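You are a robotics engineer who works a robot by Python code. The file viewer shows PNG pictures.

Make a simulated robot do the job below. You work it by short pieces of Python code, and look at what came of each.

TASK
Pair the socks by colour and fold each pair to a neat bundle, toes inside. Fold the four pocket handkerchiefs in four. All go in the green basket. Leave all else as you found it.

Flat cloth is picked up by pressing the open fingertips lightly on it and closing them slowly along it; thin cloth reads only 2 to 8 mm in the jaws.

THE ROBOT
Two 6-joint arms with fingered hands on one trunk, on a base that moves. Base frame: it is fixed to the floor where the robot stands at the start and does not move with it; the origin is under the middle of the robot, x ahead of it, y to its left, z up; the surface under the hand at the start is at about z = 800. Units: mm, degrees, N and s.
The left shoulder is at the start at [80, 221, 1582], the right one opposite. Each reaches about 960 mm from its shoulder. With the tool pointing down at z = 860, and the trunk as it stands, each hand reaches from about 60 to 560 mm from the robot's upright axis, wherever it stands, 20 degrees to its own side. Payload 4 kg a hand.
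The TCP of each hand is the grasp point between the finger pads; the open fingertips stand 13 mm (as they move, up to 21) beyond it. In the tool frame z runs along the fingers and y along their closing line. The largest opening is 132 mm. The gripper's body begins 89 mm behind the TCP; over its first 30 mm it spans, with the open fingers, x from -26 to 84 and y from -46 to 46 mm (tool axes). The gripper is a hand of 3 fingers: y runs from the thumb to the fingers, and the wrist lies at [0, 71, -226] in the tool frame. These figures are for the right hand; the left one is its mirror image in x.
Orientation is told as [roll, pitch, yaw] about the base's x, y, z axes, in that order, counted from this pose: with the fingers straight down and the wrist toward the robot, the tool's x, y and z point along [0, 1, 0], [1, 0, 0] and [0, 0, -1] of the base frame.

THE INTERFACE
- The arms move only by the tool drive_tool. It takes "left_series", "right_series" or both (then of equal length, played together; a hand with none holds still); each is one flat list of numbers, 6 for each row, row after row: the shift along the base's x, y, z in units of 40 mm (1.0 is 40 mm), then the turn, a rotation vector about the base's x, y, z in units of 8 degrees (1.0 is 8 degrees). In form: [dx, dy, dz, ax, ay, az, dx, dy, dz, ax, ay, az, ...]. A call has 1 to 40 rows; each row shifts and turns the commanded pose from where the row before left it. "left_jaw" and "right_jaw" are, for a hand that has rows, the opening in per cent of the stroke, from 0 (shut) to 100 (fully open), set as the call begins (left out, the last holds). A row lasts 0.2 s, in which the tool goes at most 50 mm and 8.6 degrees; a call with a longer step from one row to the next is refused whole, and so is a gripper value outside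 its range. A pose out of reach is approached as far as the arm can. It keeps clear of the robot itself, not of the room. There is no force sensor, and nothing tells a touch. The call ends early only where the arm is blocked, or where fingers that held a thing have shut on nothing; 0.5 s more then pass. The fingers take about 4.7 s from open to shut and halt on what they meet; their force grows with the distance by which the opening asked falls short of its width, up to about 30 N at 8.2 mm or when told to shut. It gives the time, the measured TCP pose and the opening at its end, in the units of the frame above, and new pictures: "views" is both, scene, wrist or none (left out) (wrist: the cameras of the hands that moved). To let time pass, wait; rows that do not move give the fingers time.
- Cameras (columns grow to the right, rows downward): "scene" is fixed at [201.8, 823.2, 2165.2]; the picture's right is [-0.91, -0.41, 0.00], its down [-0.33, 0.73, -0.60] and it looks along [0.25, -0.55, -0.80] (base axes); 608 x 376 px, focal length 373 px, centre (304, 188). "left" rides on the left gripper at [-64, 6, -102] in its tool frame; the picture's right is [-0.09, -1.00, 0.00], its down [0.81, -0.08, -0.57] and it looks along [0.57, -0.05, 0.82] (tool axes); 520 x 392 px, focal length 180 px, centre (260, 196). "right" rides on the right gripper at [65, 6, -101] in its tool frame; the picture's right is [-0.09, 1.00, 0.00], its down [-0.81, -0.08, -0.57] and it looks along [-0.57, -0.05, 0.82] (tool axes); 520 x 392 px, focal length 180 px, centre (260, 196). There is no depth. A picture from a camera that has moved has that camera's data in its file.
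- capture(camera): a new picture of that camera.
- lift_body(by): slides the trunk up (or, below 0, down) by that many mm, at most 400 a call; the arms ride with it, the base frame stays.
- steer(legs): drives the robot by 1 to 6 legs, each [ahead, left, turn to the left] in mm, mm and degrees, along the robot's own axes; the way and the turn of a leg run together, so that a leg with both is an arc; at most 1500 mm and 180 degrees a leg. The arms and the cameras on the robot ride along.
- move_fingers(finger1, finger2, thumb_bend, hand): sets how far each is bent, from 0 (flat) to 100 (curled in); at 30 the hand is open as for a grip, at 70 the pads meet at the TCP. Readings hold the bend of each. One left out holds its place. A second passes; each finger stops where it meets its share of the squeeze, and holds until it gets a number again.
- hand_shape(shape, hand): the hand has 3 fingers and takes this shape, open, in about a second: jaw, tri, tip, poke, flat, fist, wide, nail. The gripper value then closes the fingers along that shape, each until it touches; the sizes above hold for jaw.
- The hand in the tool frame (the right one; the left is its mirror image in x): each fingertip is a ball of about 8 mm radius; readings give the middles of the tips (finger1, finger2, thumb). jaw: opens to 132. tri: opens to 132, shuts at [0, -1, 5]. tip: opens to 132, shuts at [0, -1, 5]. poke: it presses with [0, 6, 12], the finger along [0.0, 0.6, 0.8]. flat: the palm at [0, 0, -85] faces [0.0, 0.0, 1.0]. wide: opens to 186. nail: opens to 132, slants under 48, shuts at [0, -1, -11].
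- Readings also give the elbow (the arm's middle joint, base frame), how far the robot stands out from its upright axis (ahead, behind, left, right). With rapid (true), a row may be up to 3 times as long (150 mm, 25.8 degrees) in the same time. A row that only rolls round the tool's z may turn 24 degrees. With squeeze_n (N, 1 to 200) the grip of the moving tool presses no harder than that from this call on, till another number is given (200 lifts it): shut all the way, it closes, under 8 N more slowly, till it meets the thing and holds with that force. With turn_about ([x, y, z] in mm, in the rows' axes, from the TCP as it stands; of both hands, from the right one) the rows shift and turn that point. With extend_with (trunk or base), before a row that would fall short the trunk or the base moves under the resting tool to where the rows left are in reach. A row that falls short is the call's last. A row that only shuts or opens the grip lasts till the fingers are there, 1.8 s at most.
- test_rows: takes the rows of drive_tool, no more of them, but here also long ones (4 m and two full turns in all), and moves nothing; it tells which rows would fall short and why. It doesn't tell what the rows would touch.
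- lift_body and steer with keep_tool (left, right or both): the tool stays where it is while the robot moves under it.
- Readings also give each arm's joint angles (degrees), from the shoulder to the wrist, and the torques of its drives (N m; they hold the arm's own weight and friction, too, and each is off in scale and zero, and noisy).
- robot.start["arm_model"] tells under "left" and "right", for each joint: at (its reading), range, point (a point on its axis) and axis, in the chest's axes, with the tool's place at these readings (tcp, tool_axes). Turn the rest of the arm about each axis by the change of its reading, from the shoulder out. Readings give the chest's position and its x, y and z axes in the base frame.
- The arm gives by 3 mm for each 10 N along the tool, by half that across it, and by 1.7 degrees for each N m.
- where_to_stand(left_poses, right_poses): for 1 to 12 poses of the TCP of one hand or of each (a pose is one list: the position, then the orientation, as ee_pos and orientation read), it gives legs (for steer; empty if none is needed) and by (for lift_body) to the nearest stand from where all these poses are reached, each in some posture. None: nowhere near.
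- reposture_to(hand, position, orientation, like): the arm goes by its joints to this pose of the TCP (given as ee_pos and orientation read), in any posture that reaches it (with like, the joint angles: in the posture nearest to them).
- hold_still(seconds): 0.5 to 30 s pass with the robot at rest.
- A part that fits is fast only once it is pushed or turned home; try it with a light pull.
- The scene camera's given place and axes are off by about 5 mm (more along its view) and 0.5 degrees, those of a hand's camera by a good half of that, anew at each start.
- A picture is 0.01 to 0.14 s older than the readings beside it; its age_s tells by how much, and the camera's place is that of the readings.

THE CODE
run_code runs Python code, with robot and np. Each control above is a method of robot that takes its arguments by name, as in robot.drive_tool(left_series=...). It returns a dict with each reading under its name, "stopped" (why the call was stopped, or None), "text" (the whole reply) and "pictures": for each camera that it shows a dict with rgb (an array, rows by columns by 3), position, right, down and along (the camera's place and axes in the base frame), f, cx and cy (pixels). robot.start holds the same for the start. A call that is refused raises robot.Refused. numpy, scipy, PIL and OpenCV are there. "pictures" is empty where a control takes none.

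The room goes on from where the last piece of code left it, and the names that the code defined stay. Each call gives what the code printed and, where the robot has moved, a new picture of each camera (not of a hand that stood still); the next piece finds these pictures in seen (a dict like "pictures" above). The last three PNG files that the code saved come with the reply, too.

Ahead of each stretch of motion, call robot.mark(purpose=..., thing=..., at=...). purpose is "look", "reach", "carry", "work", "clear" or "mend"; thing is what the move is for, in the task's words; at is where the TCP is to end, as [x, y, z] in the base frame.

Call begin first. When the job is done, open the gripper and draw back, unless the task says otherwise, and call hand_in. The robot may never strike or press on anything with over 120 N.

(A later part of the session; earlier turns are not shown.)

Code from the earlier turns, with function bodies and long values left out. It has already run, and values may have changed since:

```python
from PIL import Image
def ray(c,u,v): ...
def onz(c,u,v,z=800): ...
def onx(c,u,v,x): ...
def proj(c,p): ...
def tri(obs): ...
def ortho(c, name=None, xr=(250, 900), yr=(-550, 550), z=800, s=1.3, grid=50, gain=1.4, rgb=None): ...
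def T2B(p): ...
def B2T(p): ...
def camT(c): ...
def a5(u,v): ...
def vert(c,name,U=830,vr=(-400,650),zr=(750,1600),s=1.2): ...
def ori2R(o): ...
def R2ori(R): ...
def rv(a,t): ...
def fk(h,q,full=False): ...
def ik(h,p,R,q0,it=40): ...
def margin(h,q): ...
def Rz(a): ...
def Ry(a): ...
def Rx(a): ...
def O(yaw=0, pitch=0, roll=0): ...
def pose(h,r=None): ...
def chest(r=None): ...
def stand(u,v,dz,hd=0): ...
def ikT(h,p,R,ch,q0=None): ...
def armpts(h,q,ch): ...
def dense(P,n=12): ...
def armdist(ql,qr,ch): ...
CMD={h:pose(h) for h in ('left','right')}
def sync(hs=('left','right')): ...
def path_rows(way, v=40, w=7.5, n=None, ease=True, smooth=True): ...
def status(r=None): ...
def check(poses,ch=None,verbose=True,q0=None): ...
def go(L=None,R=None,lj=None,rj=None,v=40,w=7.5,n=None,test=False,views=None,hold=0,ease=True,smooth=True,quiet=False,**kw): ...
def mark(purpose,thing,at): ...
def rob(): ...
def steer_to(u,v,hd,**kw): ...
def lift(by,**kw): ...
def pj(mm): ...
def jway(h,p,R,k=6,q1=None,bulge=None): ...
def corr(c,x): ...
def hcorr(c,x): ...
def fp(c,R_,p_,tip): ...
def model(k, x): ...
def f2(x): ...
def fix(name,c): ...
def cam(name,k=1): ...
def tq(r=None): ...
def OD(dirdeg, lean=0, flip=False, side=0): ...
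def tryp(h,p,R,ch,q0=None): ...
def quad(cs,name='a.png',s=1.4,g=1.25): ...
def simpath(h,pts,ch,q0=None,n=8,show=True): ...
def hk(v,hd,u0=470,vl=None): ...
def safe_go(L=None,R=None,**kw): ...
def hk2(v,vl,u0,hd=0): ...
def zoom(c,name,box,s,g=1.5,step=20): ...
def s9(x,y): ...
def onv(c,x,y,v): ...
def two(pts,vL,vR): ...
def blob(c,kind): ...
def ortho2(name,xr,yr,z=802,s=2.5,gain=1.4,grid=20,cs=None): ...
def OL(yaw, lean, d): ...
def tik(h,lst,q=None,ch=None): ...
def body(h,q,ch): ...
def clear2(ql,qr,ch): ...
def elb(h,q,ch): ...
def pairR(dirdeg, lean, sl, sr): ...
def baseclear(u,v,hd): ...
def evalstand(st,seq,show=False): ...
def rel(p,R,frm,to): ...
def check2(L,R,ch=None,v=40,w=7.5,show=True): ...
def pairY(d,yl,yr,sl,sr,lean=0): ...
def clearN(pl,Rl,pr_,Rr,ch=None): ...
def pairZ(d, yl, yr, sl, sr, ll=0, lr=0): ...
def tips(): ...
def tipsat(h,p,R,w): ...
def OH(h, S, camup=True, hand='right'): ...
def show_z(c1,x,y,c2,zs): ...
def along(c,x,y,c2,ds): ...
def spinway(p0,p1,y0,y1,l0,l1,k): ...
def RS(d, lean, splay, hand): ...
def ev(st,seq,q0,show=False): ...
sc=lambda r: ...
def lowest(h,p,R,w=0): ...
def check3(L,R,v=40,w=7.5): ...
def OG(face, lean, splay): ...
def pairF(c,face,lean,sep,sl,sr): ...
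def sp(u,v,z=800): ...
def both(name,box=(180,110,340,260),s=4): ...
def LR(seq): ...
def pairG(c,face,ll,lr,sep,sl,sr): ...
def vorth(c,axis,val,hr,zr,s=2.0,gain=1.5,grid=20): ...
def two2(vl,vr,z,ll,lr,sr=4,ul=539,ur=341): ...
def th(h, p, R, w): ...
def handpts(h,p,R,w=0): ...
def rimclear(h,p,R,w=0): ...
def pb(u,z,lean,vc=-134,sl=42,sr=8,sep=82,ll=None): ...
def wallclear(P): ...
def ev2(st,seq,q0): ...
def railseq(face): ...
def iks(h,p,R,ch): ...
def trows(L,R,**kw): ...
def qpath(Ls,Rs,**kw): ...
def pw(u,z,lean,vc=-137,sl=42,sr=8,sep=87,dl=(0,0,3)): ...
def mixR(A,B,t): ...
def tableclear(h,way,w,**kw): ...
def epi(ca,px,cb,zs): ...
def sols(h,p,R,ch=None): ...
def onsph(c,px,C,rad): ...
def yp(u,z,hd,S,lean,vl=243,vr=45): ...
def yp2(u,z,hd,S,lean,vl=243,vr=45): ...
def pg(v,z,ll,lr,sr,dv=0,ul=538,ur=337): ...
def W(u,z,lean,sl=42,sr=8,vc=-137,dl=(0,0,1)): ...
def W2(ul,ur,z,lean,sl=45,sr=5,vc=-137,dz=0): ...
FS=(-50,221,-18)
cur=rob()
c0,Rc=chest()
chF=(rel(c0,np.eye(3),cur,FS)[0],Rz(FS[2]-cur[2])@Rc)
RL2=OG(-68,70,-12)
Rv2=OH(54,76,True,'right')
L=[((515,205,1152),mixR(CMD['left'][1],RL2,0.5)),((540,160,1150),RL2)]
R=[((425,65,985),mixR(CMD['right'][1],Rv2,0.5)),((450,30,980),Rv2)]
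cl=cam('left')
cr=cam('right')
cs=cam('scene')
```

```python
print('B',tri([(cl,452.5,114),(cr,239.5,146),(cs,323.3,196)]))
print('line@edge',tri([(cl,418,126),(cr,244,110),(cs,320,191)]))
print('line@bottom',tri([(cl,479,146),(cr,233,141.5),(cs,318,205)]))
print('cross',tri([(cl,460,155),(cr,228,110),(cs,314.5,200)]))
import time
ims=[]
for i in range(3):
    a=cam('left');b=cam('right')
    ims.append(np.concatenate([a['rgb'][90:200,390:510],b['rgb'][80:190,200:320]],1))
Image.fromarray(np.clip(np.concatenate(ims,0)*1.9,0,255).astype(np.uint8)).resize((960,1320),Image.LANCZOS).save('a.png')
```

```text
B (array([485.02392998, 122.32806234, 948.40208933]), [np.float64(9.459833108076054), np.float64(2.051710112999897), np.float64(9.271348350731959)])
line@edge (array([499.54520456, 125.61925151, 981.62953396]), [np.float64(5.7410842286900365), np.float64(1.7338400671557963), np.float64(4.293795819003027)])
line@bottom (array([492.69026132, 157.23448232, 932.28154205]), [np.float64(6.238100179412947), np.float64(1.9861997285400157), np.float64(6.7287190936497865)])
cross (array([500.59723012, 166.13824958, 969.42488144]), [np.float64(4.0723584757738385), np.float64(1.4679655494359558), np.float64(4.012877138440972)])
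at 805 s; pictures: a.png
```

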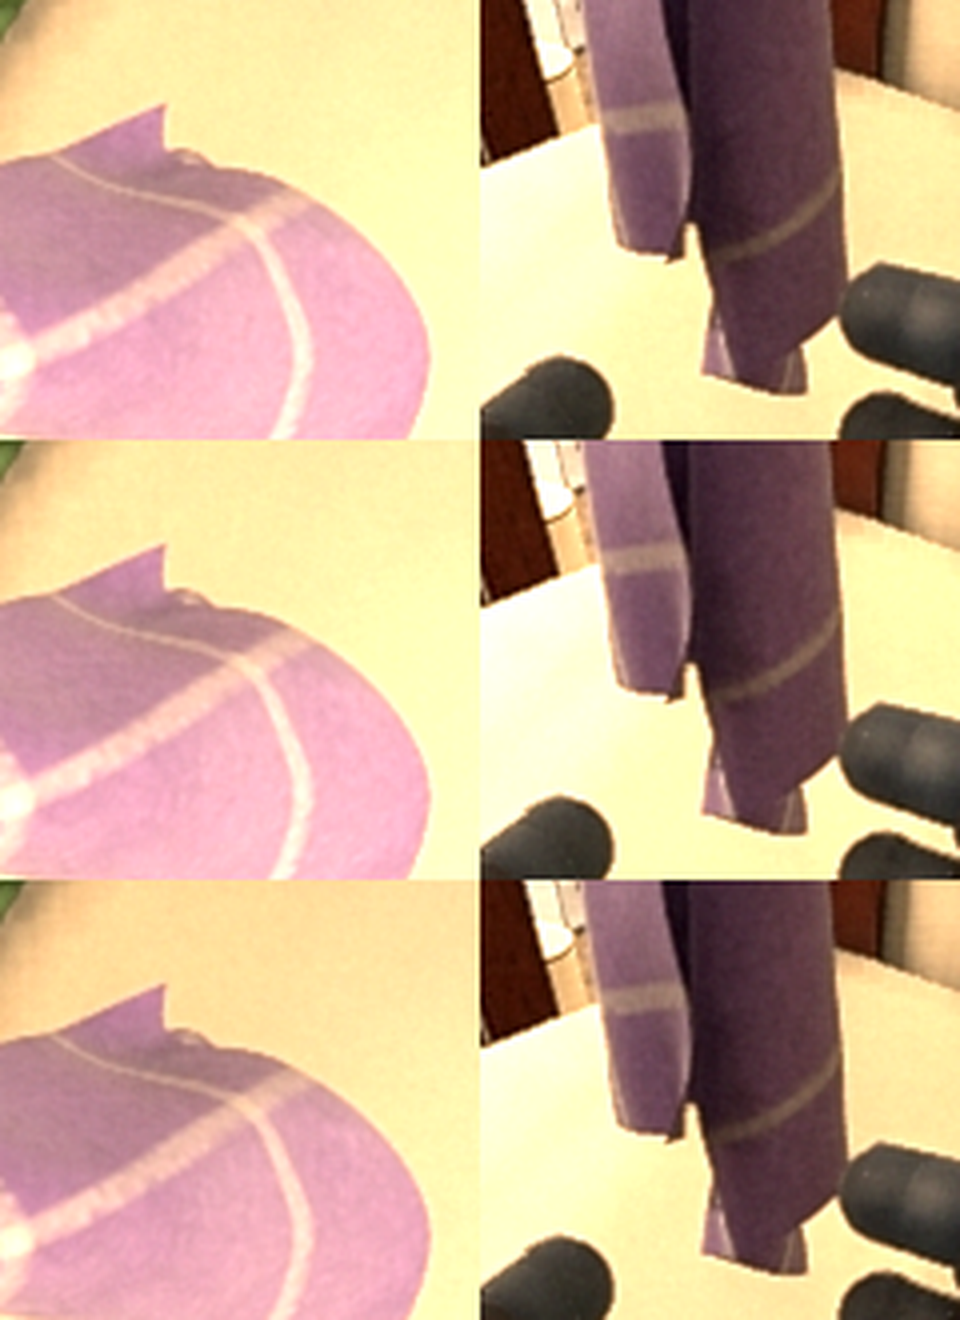

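```python
cl=cam('left');cr=cam('right');cs=cam('scene');B0=cr
print('B',tri([(cl,431,116),(cr,246.8,145.8)]))
print('line@edge',tri([(cl,403.5,128.5),(cr,251,109)]))
print('line@bottom',tri([(cl,465,137),(cr,235.5,141)]))
print('cross',tri([(cl,450,145),(cr,231,111.5)]))
zoom(cs,'c.png',(295,165,335,215),18,1.6,5)
zoom(cr,'b.png',(210,60,300,190),9,2.4,10)
```

```text
B (array([489.92344792, 114.87487903, 946.93354129]), [np.float64(1.3538174541345984), np.float64(1.3538174541347006)])
line@edge (array([504.47719536, 119.2827919 , 981.9889816 ]), [np.float64(1.8256756585175806), np.float64(1.8256756585176954)])
line@bottom (array([494.15742262, 149.75656531, 936.11361864]), [np.float64(0.9001013236292263), np.float64(0.9001013236291345)])
cross (array([500.00912902, 157.98514057, 969.70406358]), [np.float64(1.7481245075415228), np.float64(1.7481245075417469)])
at 805 s; pictures: c.png, b.png
```

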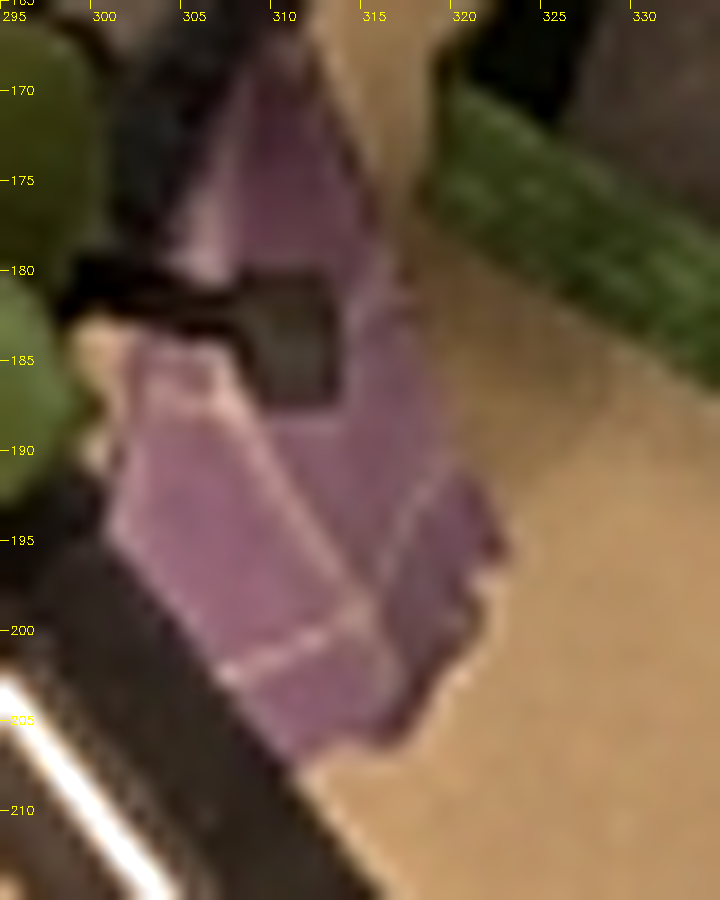

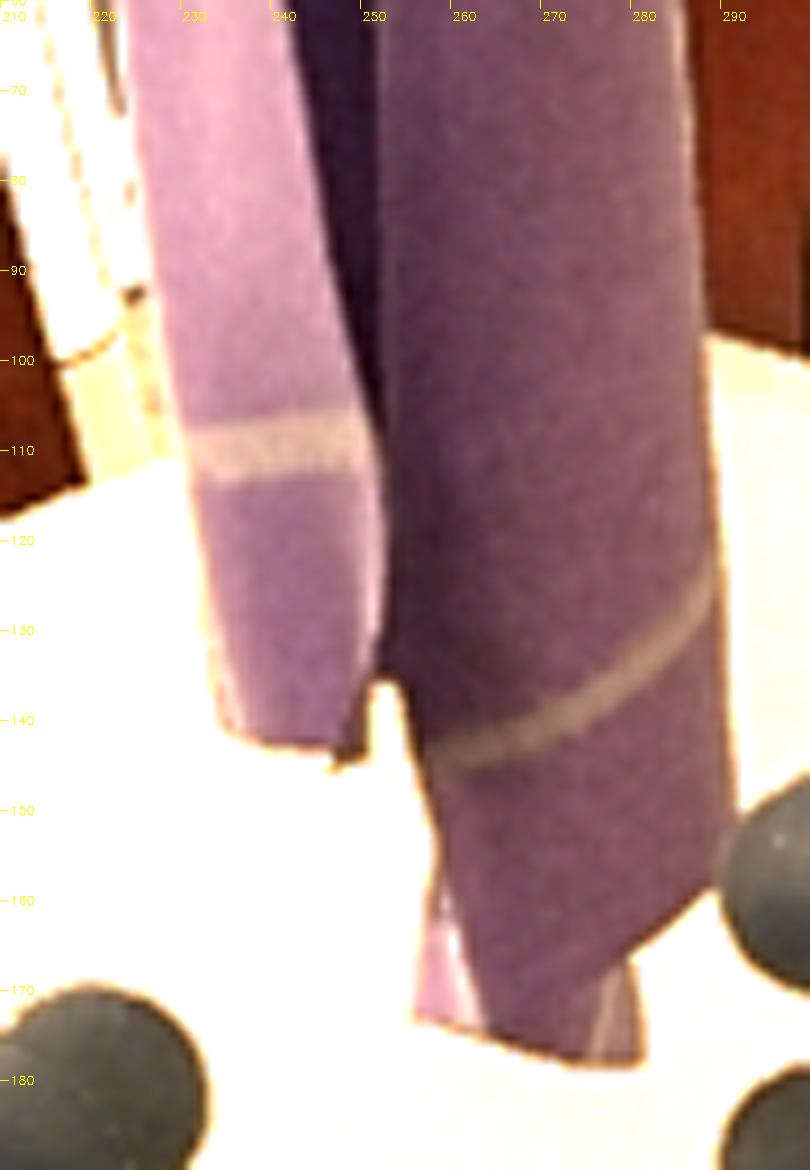

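```python
Rb=OH(56,76,True,'right')
mark('reach','purple handkerchief',(497,129,960))
R=[((474,58,972),mixR(Rv2,Rb,0.6)),((491,88,964),Rb)]
r=safe_go(None,R,rj=26,v=20,hold=1)
cl=cam('left');cr=cam('right')
zoom(cl,'a.png',(330,20,510,200),6,1.8,20)
zoom(cr,'b.png',(180,60,340,240),6,2.2,10)
print(proj(cr,np.array([490,115,947.])),proj(cr,np.array([499,131,959.])));tips()
```

```text
t 806.8 stopped None
  left [ 539.6  158.7 1149.8] err [-0.4 -1.3 -0.2] rot err 0.3 w 0.0 bend [73.0, 73.0, 72.0] q [11, 9, 0, 112, 33, -111, -56]
  right [490.8  86.2 963.5] err [-0.2 -1.8 -0.5] rot err 0.3 w 34.2 bend [59.0, 59.0, 59.0] q [-4, 20, 0, 50, 72, -105, -16]
(array([241.93666347, 177.82727129]), np.float64(147.96360071797673)) (array([238.64869413, 152.61472142]), np.float64(151.1140792710768))
left [[-11.4, 0.9, 4.9], [12.1, 0.0, 3.7], [0.4, -3.6, 2.0]] [[529.3, 151.7, 1149.8], [552.0, 157.6, 1147.7], [539.8, 158.1, 1145.7]]
right [[12.3, 24.3, 5.2], [-12.5, 25.7, 5.2], [-0.4, -25.4, 4.1]] [[515.5, 79.2, 974.1], [513.3, 73.5, 950.0], [472.0, 103.7, 962.2]]
at 807 s; pictures: scene, right, a.png, b.png
```

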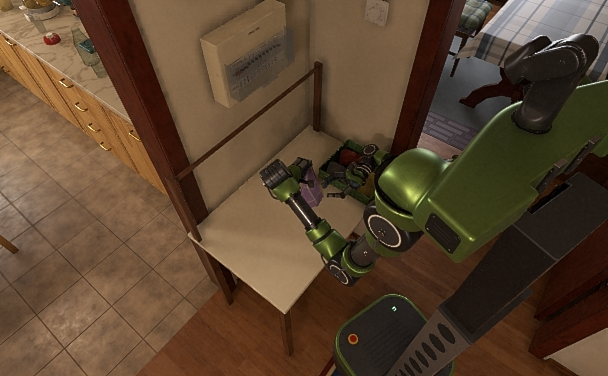

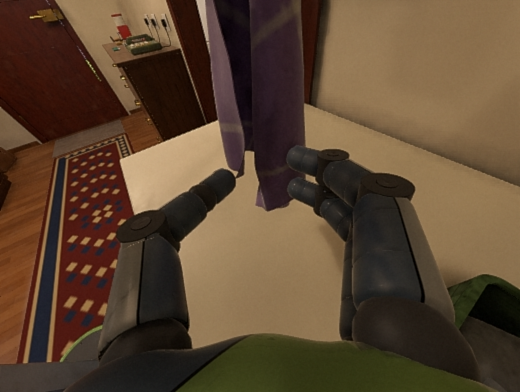

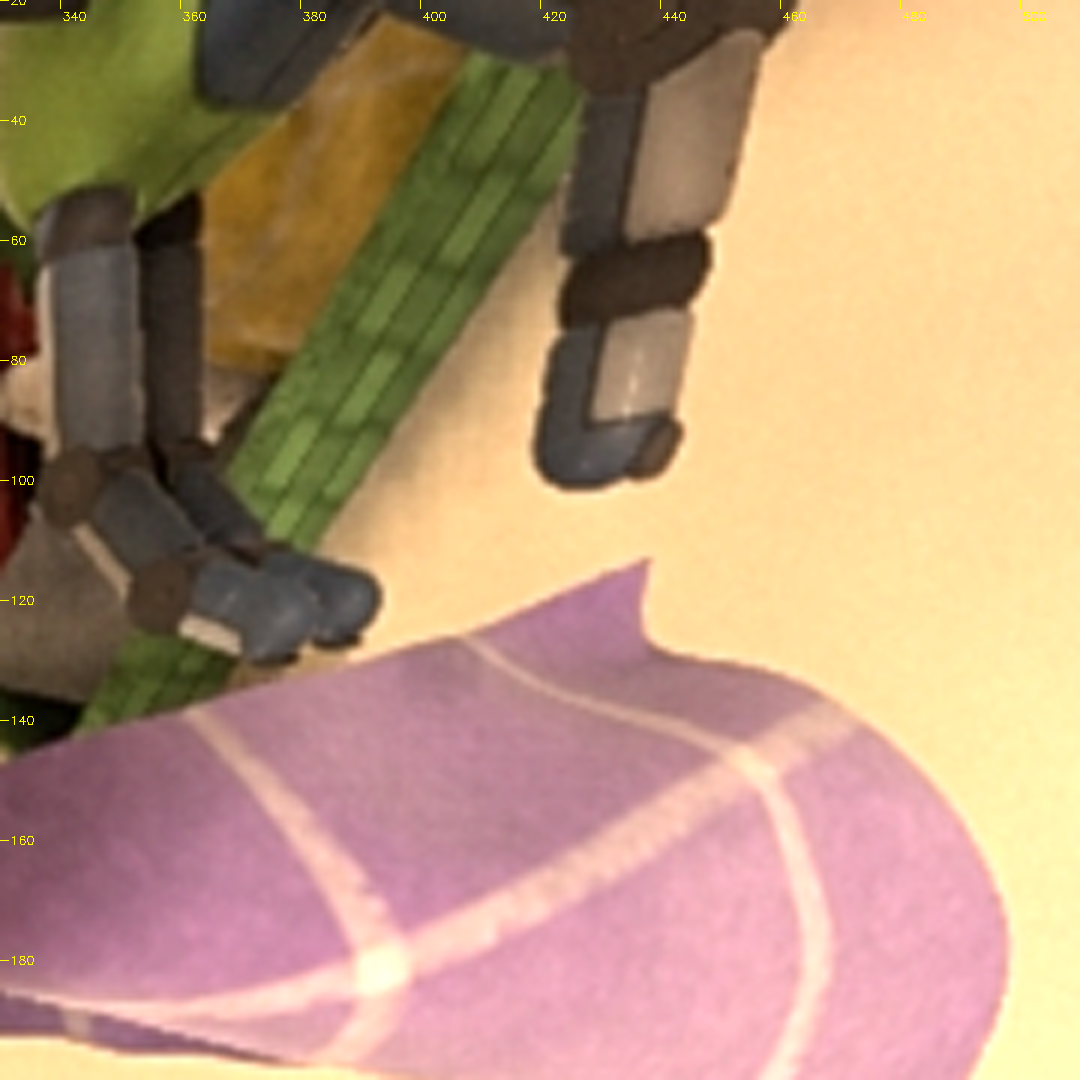

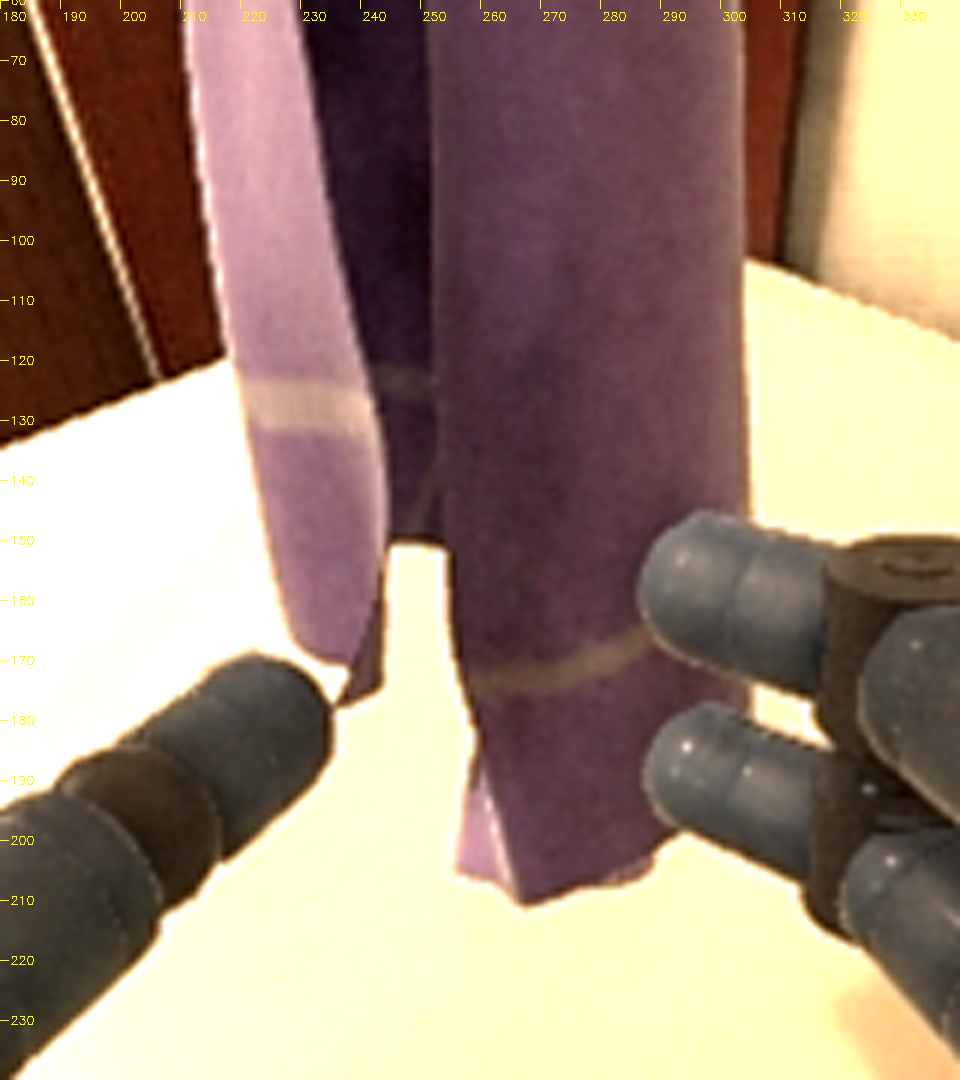

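```python
r=safe_go(None,[((493,110,961),Rb),((496,130,960),Rb)],n=5,hold=0,quiet=True)
cr=cam('right');zoom(cr,'c.png',(180,60,340,240),6,2.2,10)
r=go(None,[((496,130,960),Rb)],rj=0,n=1,hold=7)
cl=cam('left');cr=cam('right')
zoom(cl,'a.png',(330,20,510,200),6,1.8,20)
zoom(cr,'b.png',(180,60,340,240),6,2.2,10);tips()
```

```text
t 813.4 stopped None
  left [ 539.3  158.8 1149.9] err [-0.7 -1.2 -0.1] rot err 0.3 w 0.0 bend [73.0, 73.0, 72.0] q [11, 9, 0, 112, 33, -111, -56]
  right [495.7 128.3 959.9] err [-0.3 -1.7 -0.1] rot err 0.3 w 0.0 bend [72.0, 72.0, 70.0] q [-9, 20, 0, 50, 74, -100, -15]
left [[-11.4, 0.9, 4.9], [12.1, 0.0, 3.7], [0.4, -3.6, 2.0]] [[529.1, 151.7, 1149.9], [551.8, 157.6, 1147.8], [539.6, 158.1, 1145.8]]
right [[12.2, 3.6, 5.7], [-12.4, 3.1, 4.9], [-0.5, -5.2, 3.4]] [[503.5, 133.2, 970.4], [499.3, 128.0, 946.7], [493.2, 133.8, 958.6]]
at 813 s; pictures: scene, right, c.png, a.png, b.png
```

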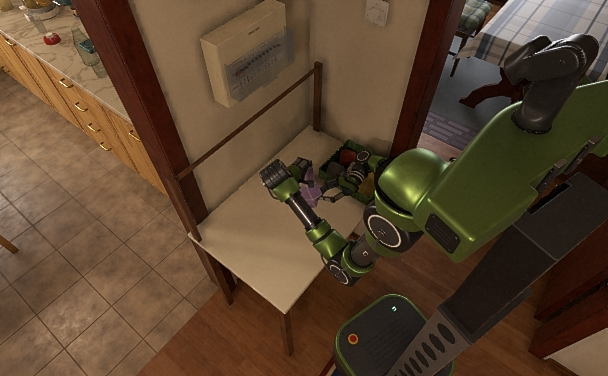

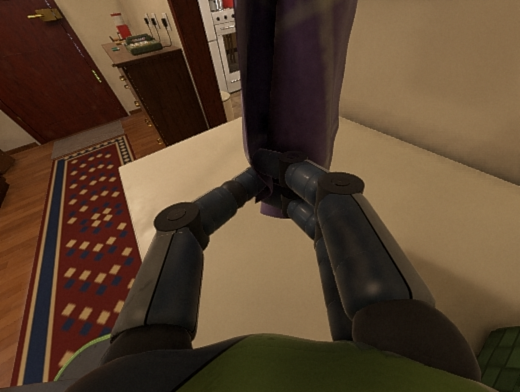

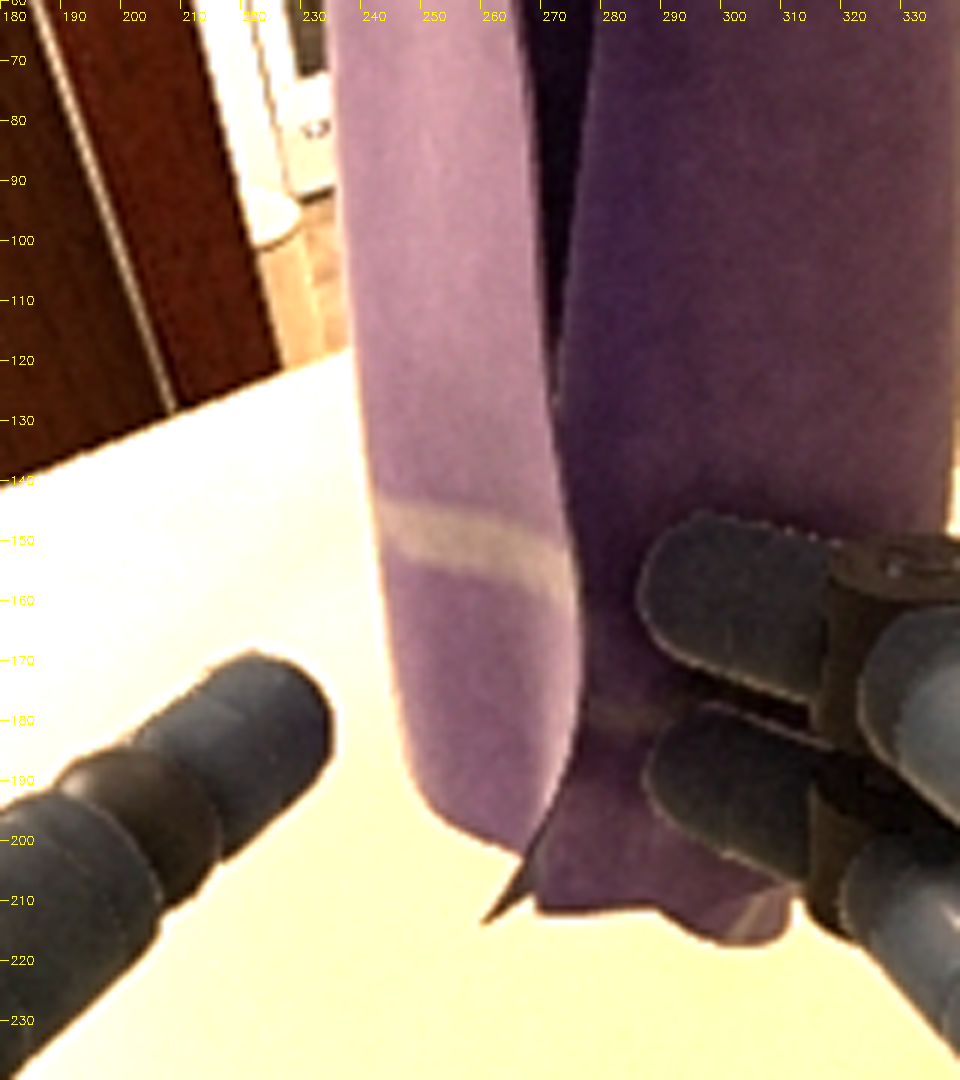

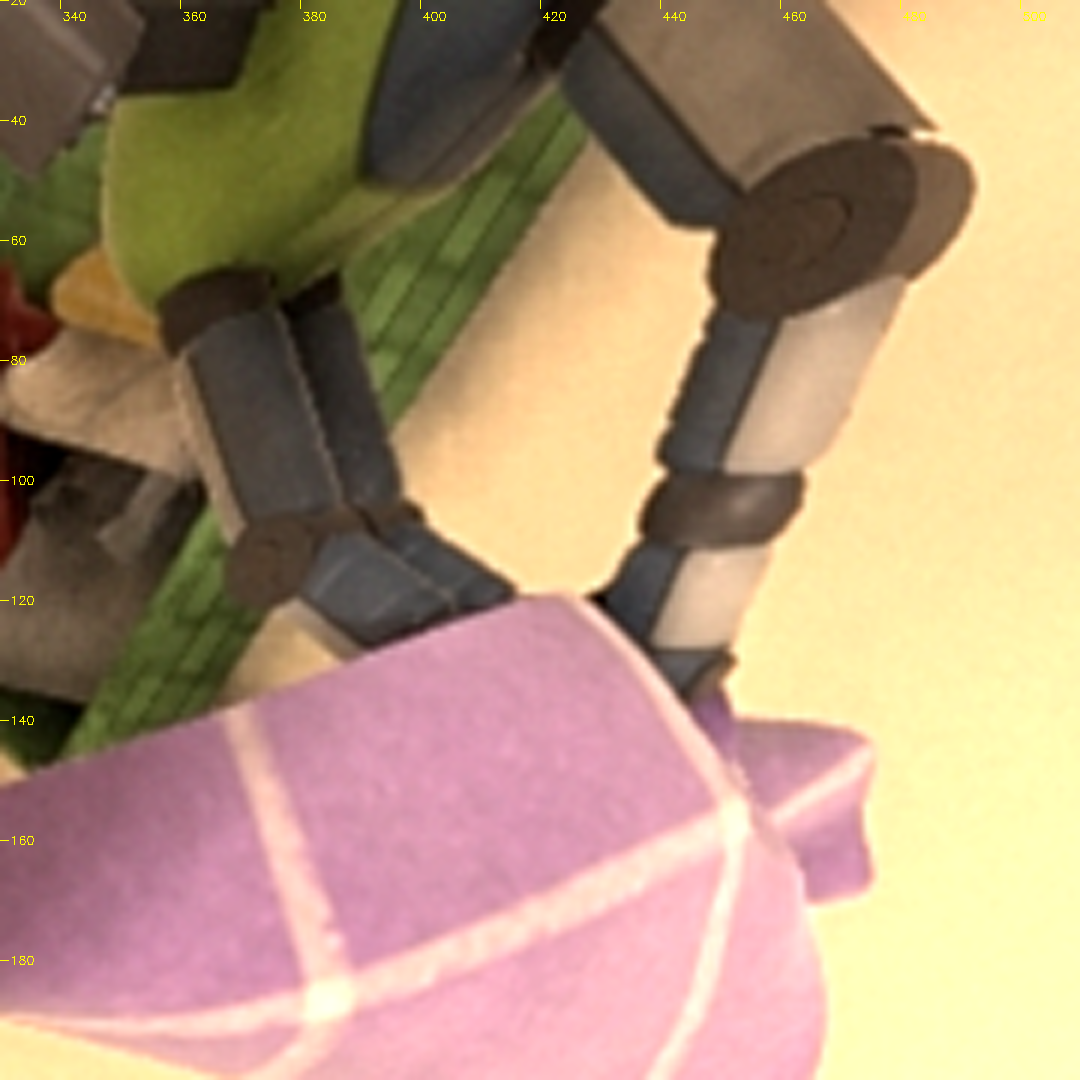

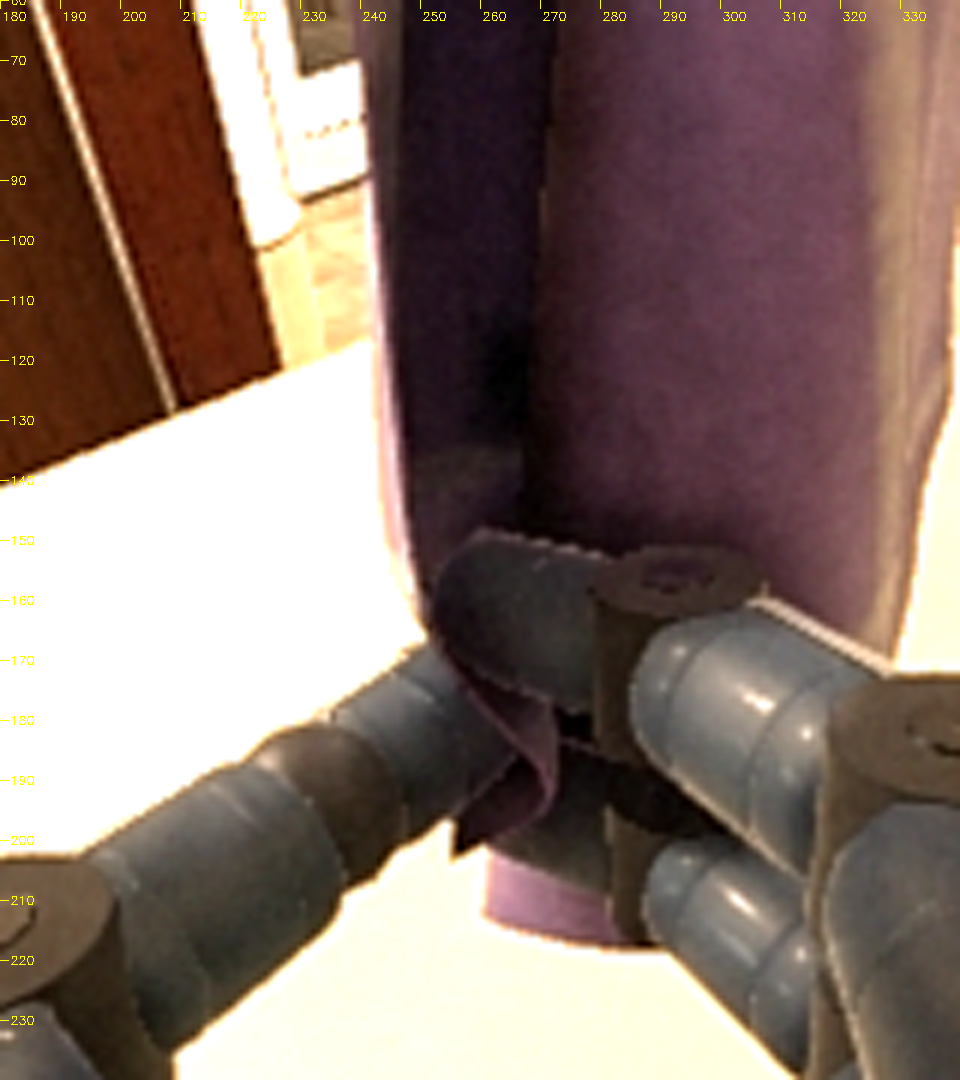

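```python
RLf=OG(-90,62,0);RRf=OG(-90,43,20)
jw=jway('right',np.array([337,156,1045.]),RRf,k=6,q1=np.array([-61,5,0,108,-12,-102,116.]))
ths=[28,42,55,68,80,90];az=[208,200,193,187,183,180];zl=[1146,1136,1120,1098,1072,1048];dd=[194,193,193,194,196,198]
L=[];R=[]
for i in range(6):
    s=(i+1)/6;pl=np.array([540-2*s,160-4*s,zl[i]])
    t=np.radians(ths[i]);a=np.radians(az[i])
    pr=pl+dd[i]*np.array([np.sin(t)*np.cos(a),np.sin(t)*np.sin(a),-np.cos(t)])
    L.append((pl,mixR(RL2,RLf,s**1.5)));R.append((pr,jw[i][1]))
    print(pr.round(),jw[i][0].round(),'z',jw[i][1][:,2].round(2),'x',jw[i][1][:,0].round(2),'edge',((pl-pr)/dd[i]).round(2))
check3(L,R,30);go(L,R,v=30,test=True);
```

```text
[459. 117. 975.] [458. 184. 915.] z [ 0.36  0.71 -0.6 ] x [0.31 0.52 0.8 ] edge [0.41 0.22 0.88]
[418. 114. 993.] [428. 192. 892.] z [ 0.26  0.44 -0.86] x [0.42 0.75 0.51] edge [0.63 0.23 0.74]
[ 385.  122. 1009.] [409. 182. 897.] z [ 0.26  0.09 -0.96] x [0.53 0.82 0.22] edge [0.8  0.18 0.57]
[ 360.  135. 1025.] [393. 169. 931.] z [ 0.31 -0.24 -0.92] x [0.69 0.72 0.05] edge [0.92 0.11 0.37]
[ 346.  147. 1038.] [371. 159. 985.] z [ 0.35 -0.49 -0.8 ] x [0.86 0.51 0.07] edge [0.98 0.05 0.17]
[ 340.  156. 1048.] [ 337.  156. 1045.] z [ 0.34 -0.64 -0.69] x [0.94 0.23 0.25] edge [ 1. -0.  0.]
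[123, 114, 105, 96, 89, 80, 73, 76, 64, 53, 50, 49, 53, 61, 63, 64, 55, 44, 38] [5, 5, 5, 1, 0, 0, 0, 0, 0, 0, 0, 0, 0, 0, 2, 4, 7, 10, 11]
check rows 19 err {'left': np.float64(0.3), 'right': np.float64(37.4)} margin {'left': 5, 'right': 0} armdist 128 {'left': [6, 10, 0, 98, 22, -102, -72], 'right': [-59, 4, 0, 112, -11, -104, 114]}
right hand would fall short: row 6, 7 (row 6: joint 5 at its end (1 is at the shoulder); short by 13.0 mm and 6.0 degrees; another posture of the arm reaches the last pose; with extend_with the robot looks for a place from which the rows are in reach)
left fingertips at the last pose, as now bent (base frame): [[545.0, 20.0, 1047.0], [569.0, 16.0, 1047.0], [558.0, 22.0, 1045.0]]
right fingertips at the last pose, as now bent (base frame): [[378.0, 63.0, 1049.0], [355.0, 64.0, 1044.0], [368.0, 70.0, 1042.0]]
at 813 s; pictures: scene
```

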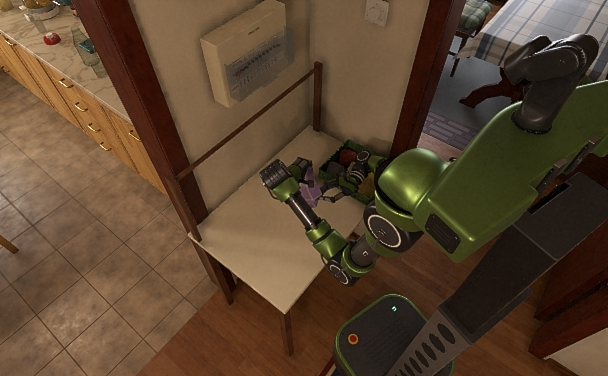

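```python
Rm=OG(-42,60,12)
def arc(pl,d,t,a):
    t=np.radians(t);a=np.radians(a);return np.array(pl)+d*np.array([np.sin(t)*np.cos(a),np.sin(t)*np.sin(a),-np.cos(t)])
pls=[(536,168,1147),(530,182,1135),(525,195,1115),(524,198,1090),(532,178,1062),(538,156,1048)]
prs=[arc(pls[0],193,28,218),arc(pls[1],192,45,221),arc(pls[2],192,64,222),arc(pls[3],194,82,218),arc(pls[4],196,89,198),arc(pls[5],198,90,180)]
Rls=[RL2,OG(-64,69,-10),OG(-60,67,-8),OG(-60,65,-5),OG(-75,63,-2),RLf]
Rrs=[mixR(Rb,Rm,0.2),mixR(Rb,Rm,0.47),mixR(Rb,Rm,0.75),Rm,OG(-68,51,15),RRf]
L=list(zip(pls,Rls));R=list(zip(prs,Rrs))
for p,R_ in R: print(p.round(),R_[:,2].round(2),R_[:,0].round(2))
rows,poses=path_rows({'left':L,'right':R},30,7.5)
print([round(np.linalg.norm(a[0]-b[0])) for a,b in zip(poses['left'],poses['right'])])
check3(L,R,30);go(L,R,v=30,test=True);
```

```text
[465. 112. 977.] [ 0.65  0.63 -0.43] [0.16 0.44 0.88]
[428.  93. 999.] [ 0.76  0.3  -0.58] [0.24 0.69 0.68]
[ 397.   80. 1031.] [ 0.8  -0.08 -0.6 ] [0.38 0.84 0.39]
[ 373.   80. 1063.] [ 0.77 -0.41 -0.49] [0.52 0.85 0.1 ]
[ 346.  117. 1059.] [ 0.52 -0.6  -0.61] [0.82 0.55 0.16]
[ 340.  156. 1048.] [ 0.34 -0.64 -0.69] [0.94 0.23 0.25]
[196, 194, 193, 192, 192, 192, 192, 192, 192, 191, 190, 192, 196, 196, 196, 196, 196, 197, 198]
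[128, 129, 131, 134, 138, 141, 132, 124, 115, 104, 94, 86, 82, 78, 73, 69, 66, 48, 38] [5, 4, 4, 5, 6, 7, 7, 8, 9, 10, 12, 13, 13, 13, 10, 8, 9, 10, 11]
check rows 19 err {'left': np.float64(0.2), 'right': np.float64(0.3)} margin {'left': 4, 'right': 8} armdist 127 {'left': [6, 10, 0, 98, 22, -102, -72], 'right': [-59, 4, 0, 112, -11, -104, 114]}
every row is in reach
left fingertips at the last pose, as now bent (base frame): [[546.0, 21.0, 1047.0], [570.0, 16.0, 1047.0], [559.0, 22.0, 1045.0]]
right fingertips at the last pose, as now bent (base frame): [[379.0, 63.0, 1049.0], [355.0, 64.0, 1044.0], [368.0, 70.0, 1042.0]]
at 813 s; pictures: scene
```

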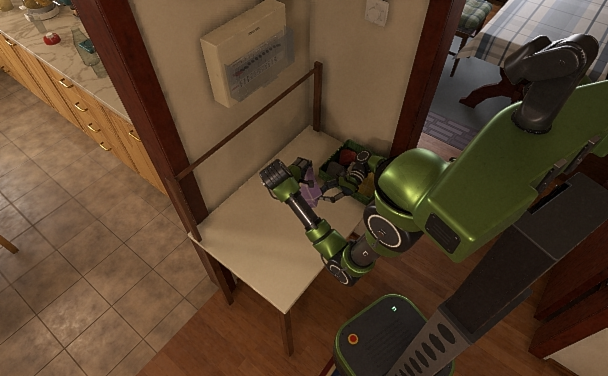

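```python
mark('work','purple handkerchief',(538,156,1048))
r=safe_go(L,R,v=30,hold=4)
cl=cam('left');cr=cam('right');cs=cam('scene')
Image.fromarray(np.concatenate([np.clip(cl['rgb']*1.4,0,255).astype(np.uint8),np.clip(cr['rgb']*1.4,0,255).astype(np.uint8)],1)).resize((1820,686),Image.LANCZOS).save('a.png')
zoom(cs,'c.png',(270,160,390,260),9,1.6,10)
```

```text
t 818.4 stopped None
  left [ 537.1  155.2 1047.7] err [-0.9 -0.8 -0.3] rot err 0.1 w 0.0 bend [72.0, 73.0, 73.0] q [8, 10, 0, 98, 23, -102, -74]
  right [ 339.4  155.  1048.5] err [-0.6 -1.   0.5] rot err 0.3 w 0.0 bend [71.0, 73.0, 70.0] q [-61, 5, 0, 110, -12, -104, 115]
at 820 s; pictures: scene, right, left, a.png, c.png
```

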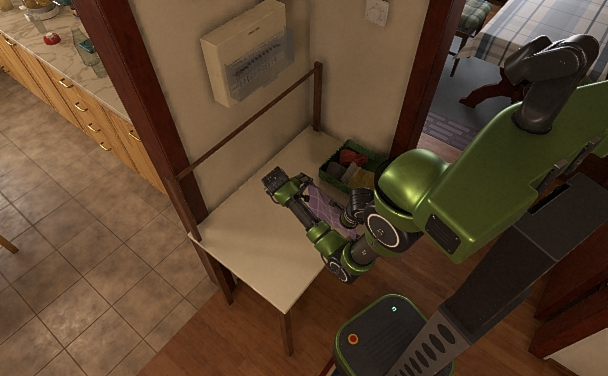

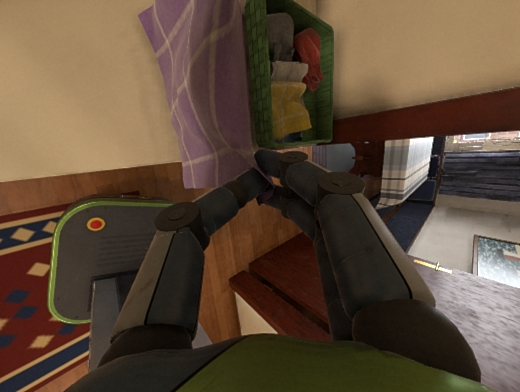

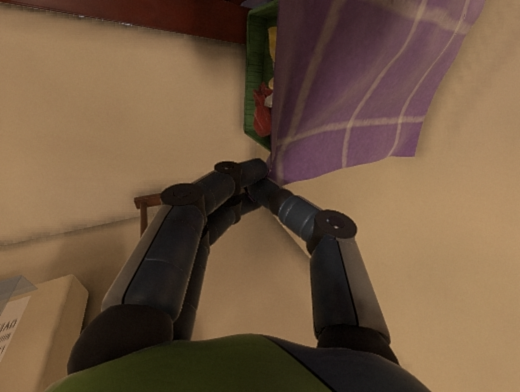

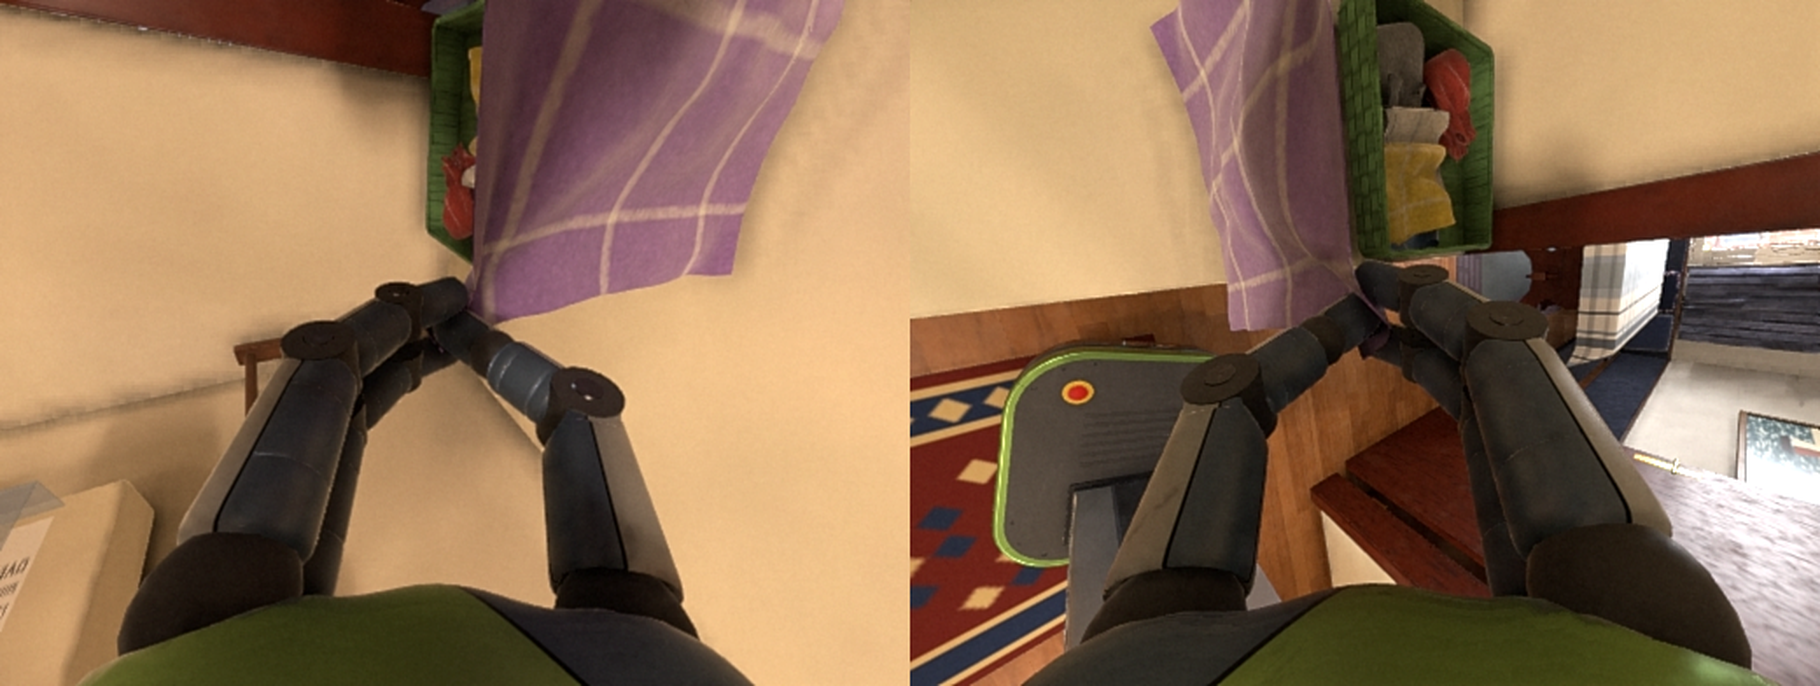

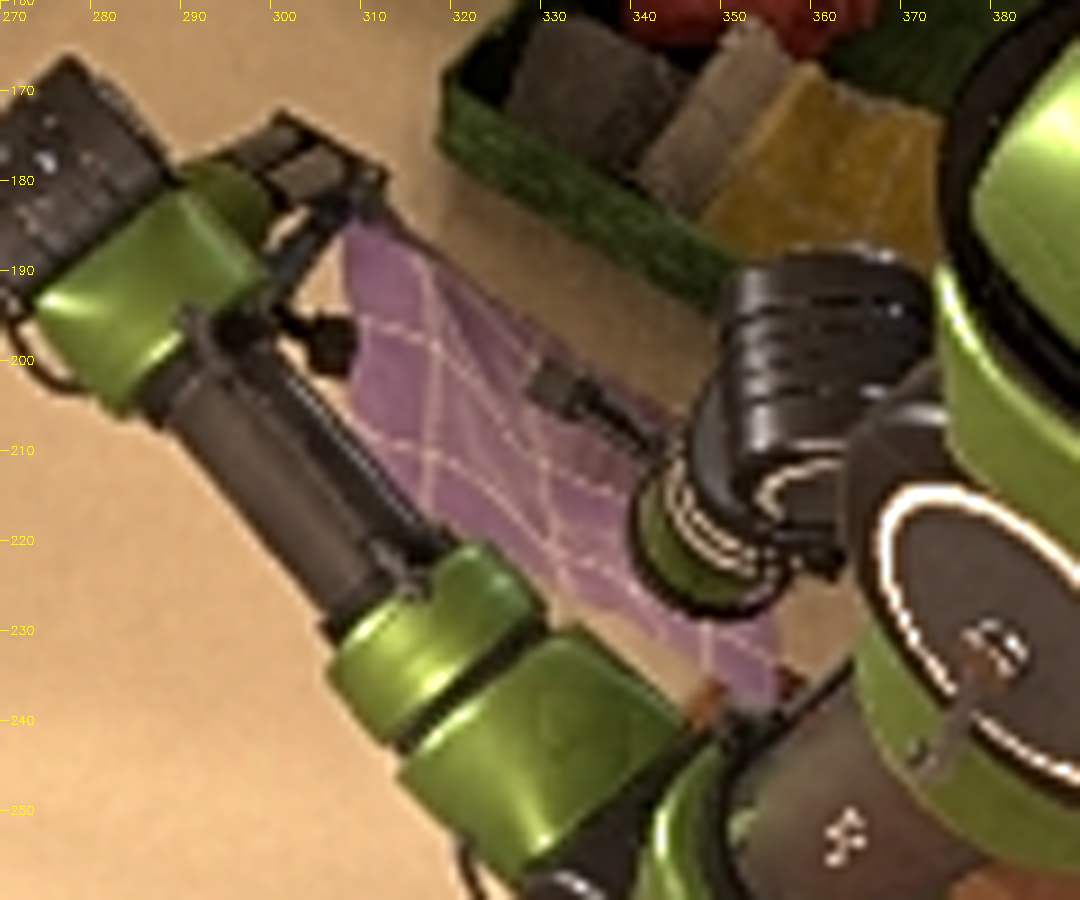

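```python
print('far',tri([(cl,418,157),(cr,137.5,15)]))
print('far line',tri([(cl,425,119),(cr,156,54)]))
print('near',onv(cr,184,188.5,150),onz(cr,184,188.5,830))
print('mid',tri([(cl,471,31),(cr,173,118)]))
def pq(v,z,ll,lr,sr): return pg(v,z,ll,lr,sr,ul=544,ur=345)
way=[pq(150,1040,62,43,20),pq(114,1025,60,43,18),pq(78,999,57,43,15),pq(52,960,54,44,11),pq(26,917,51,44,7),pq(12,893,49,44,5)]
L=[w[0] for w in way];R=[w[1] for w in way]
check3(L,R,44)
```

```text
far (array([538.92773374, 155.61559315, 827.86526135]), [np.float64(3.043403614769934), np.float64(3.043403614769925)])
far line (array([498.60079684, 141.92468198, 828.15785986]), [np.float64(2.2639010948382916), np.float64(2.263901094838183)])
near [312.80405122 150.         867.06292428] [306.24470082 138.91456498 830.        ]
mid (array([419.61661971, 129.34943138, 806.21968163]), [np.float64(2.4438899466300716), np.float64(2.443889946630091)])
[42, 50, 48, 40, 34, 31, 32] [13, 14, 16, 19, 22, 25, 27]
at 820 s; pictures: none, as the robot has not moved
```

```python
def pq(v,z,ll,lr,sr,d=0): return pg(v,z,ll,lr,sr,ul=548+d,ur=349+d)
way=[pq(146,1037,62,43,20,-3),pq(114,1023,60,43,18),pq(78,998,57,43,15),pq(52,960,54,44,11),pq(26,917,51,44,7),pq(12,893,49,44,5)]
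L=[w[0] for w in way];R=[w[1] for w in way]
mark('work','purple handkerchief',(548,12,893))
r=safe_go(L,R,v=42,ease=False,hold=2)
cl=cam('left');cr=cam('right');cs=cam('scene')
Image.fromarray(np.concatenate([np.clip(cl['rgb']*1.3,0,255).astype(np.uint8),np.clip(cr['rgb']*1.3,0,255).astype(np.uint8)],1)).resize((1820,686),Image.LANCZOS).save('a.png')
ortho2('b.png',(280,620),(-80,200),z=803,s=2.5,cs=(cl,cr))
zoom(cs,'c.png',(260,140,400,260),7)
```

```text
t 822.6 stopped None
  left [547.5  10.7 893.1] err [-0.5 -1.3  0.1] rot err 0.1 w 0.0 bend [72.0, 73.0, 73.0] q [-13, 23, 0, 59, 8, -77, -61]
  right [347.9  10.7 893.9] err [-1.1 -1.3  0.9] rot err 0.2 w 0.0 bend [71.0, 73.0, 70.0] q [-39, 1, 0, 90, -5, -88, 108]
at 823 s; pictures: scene, right, left, a.png, b.png, c.png
```

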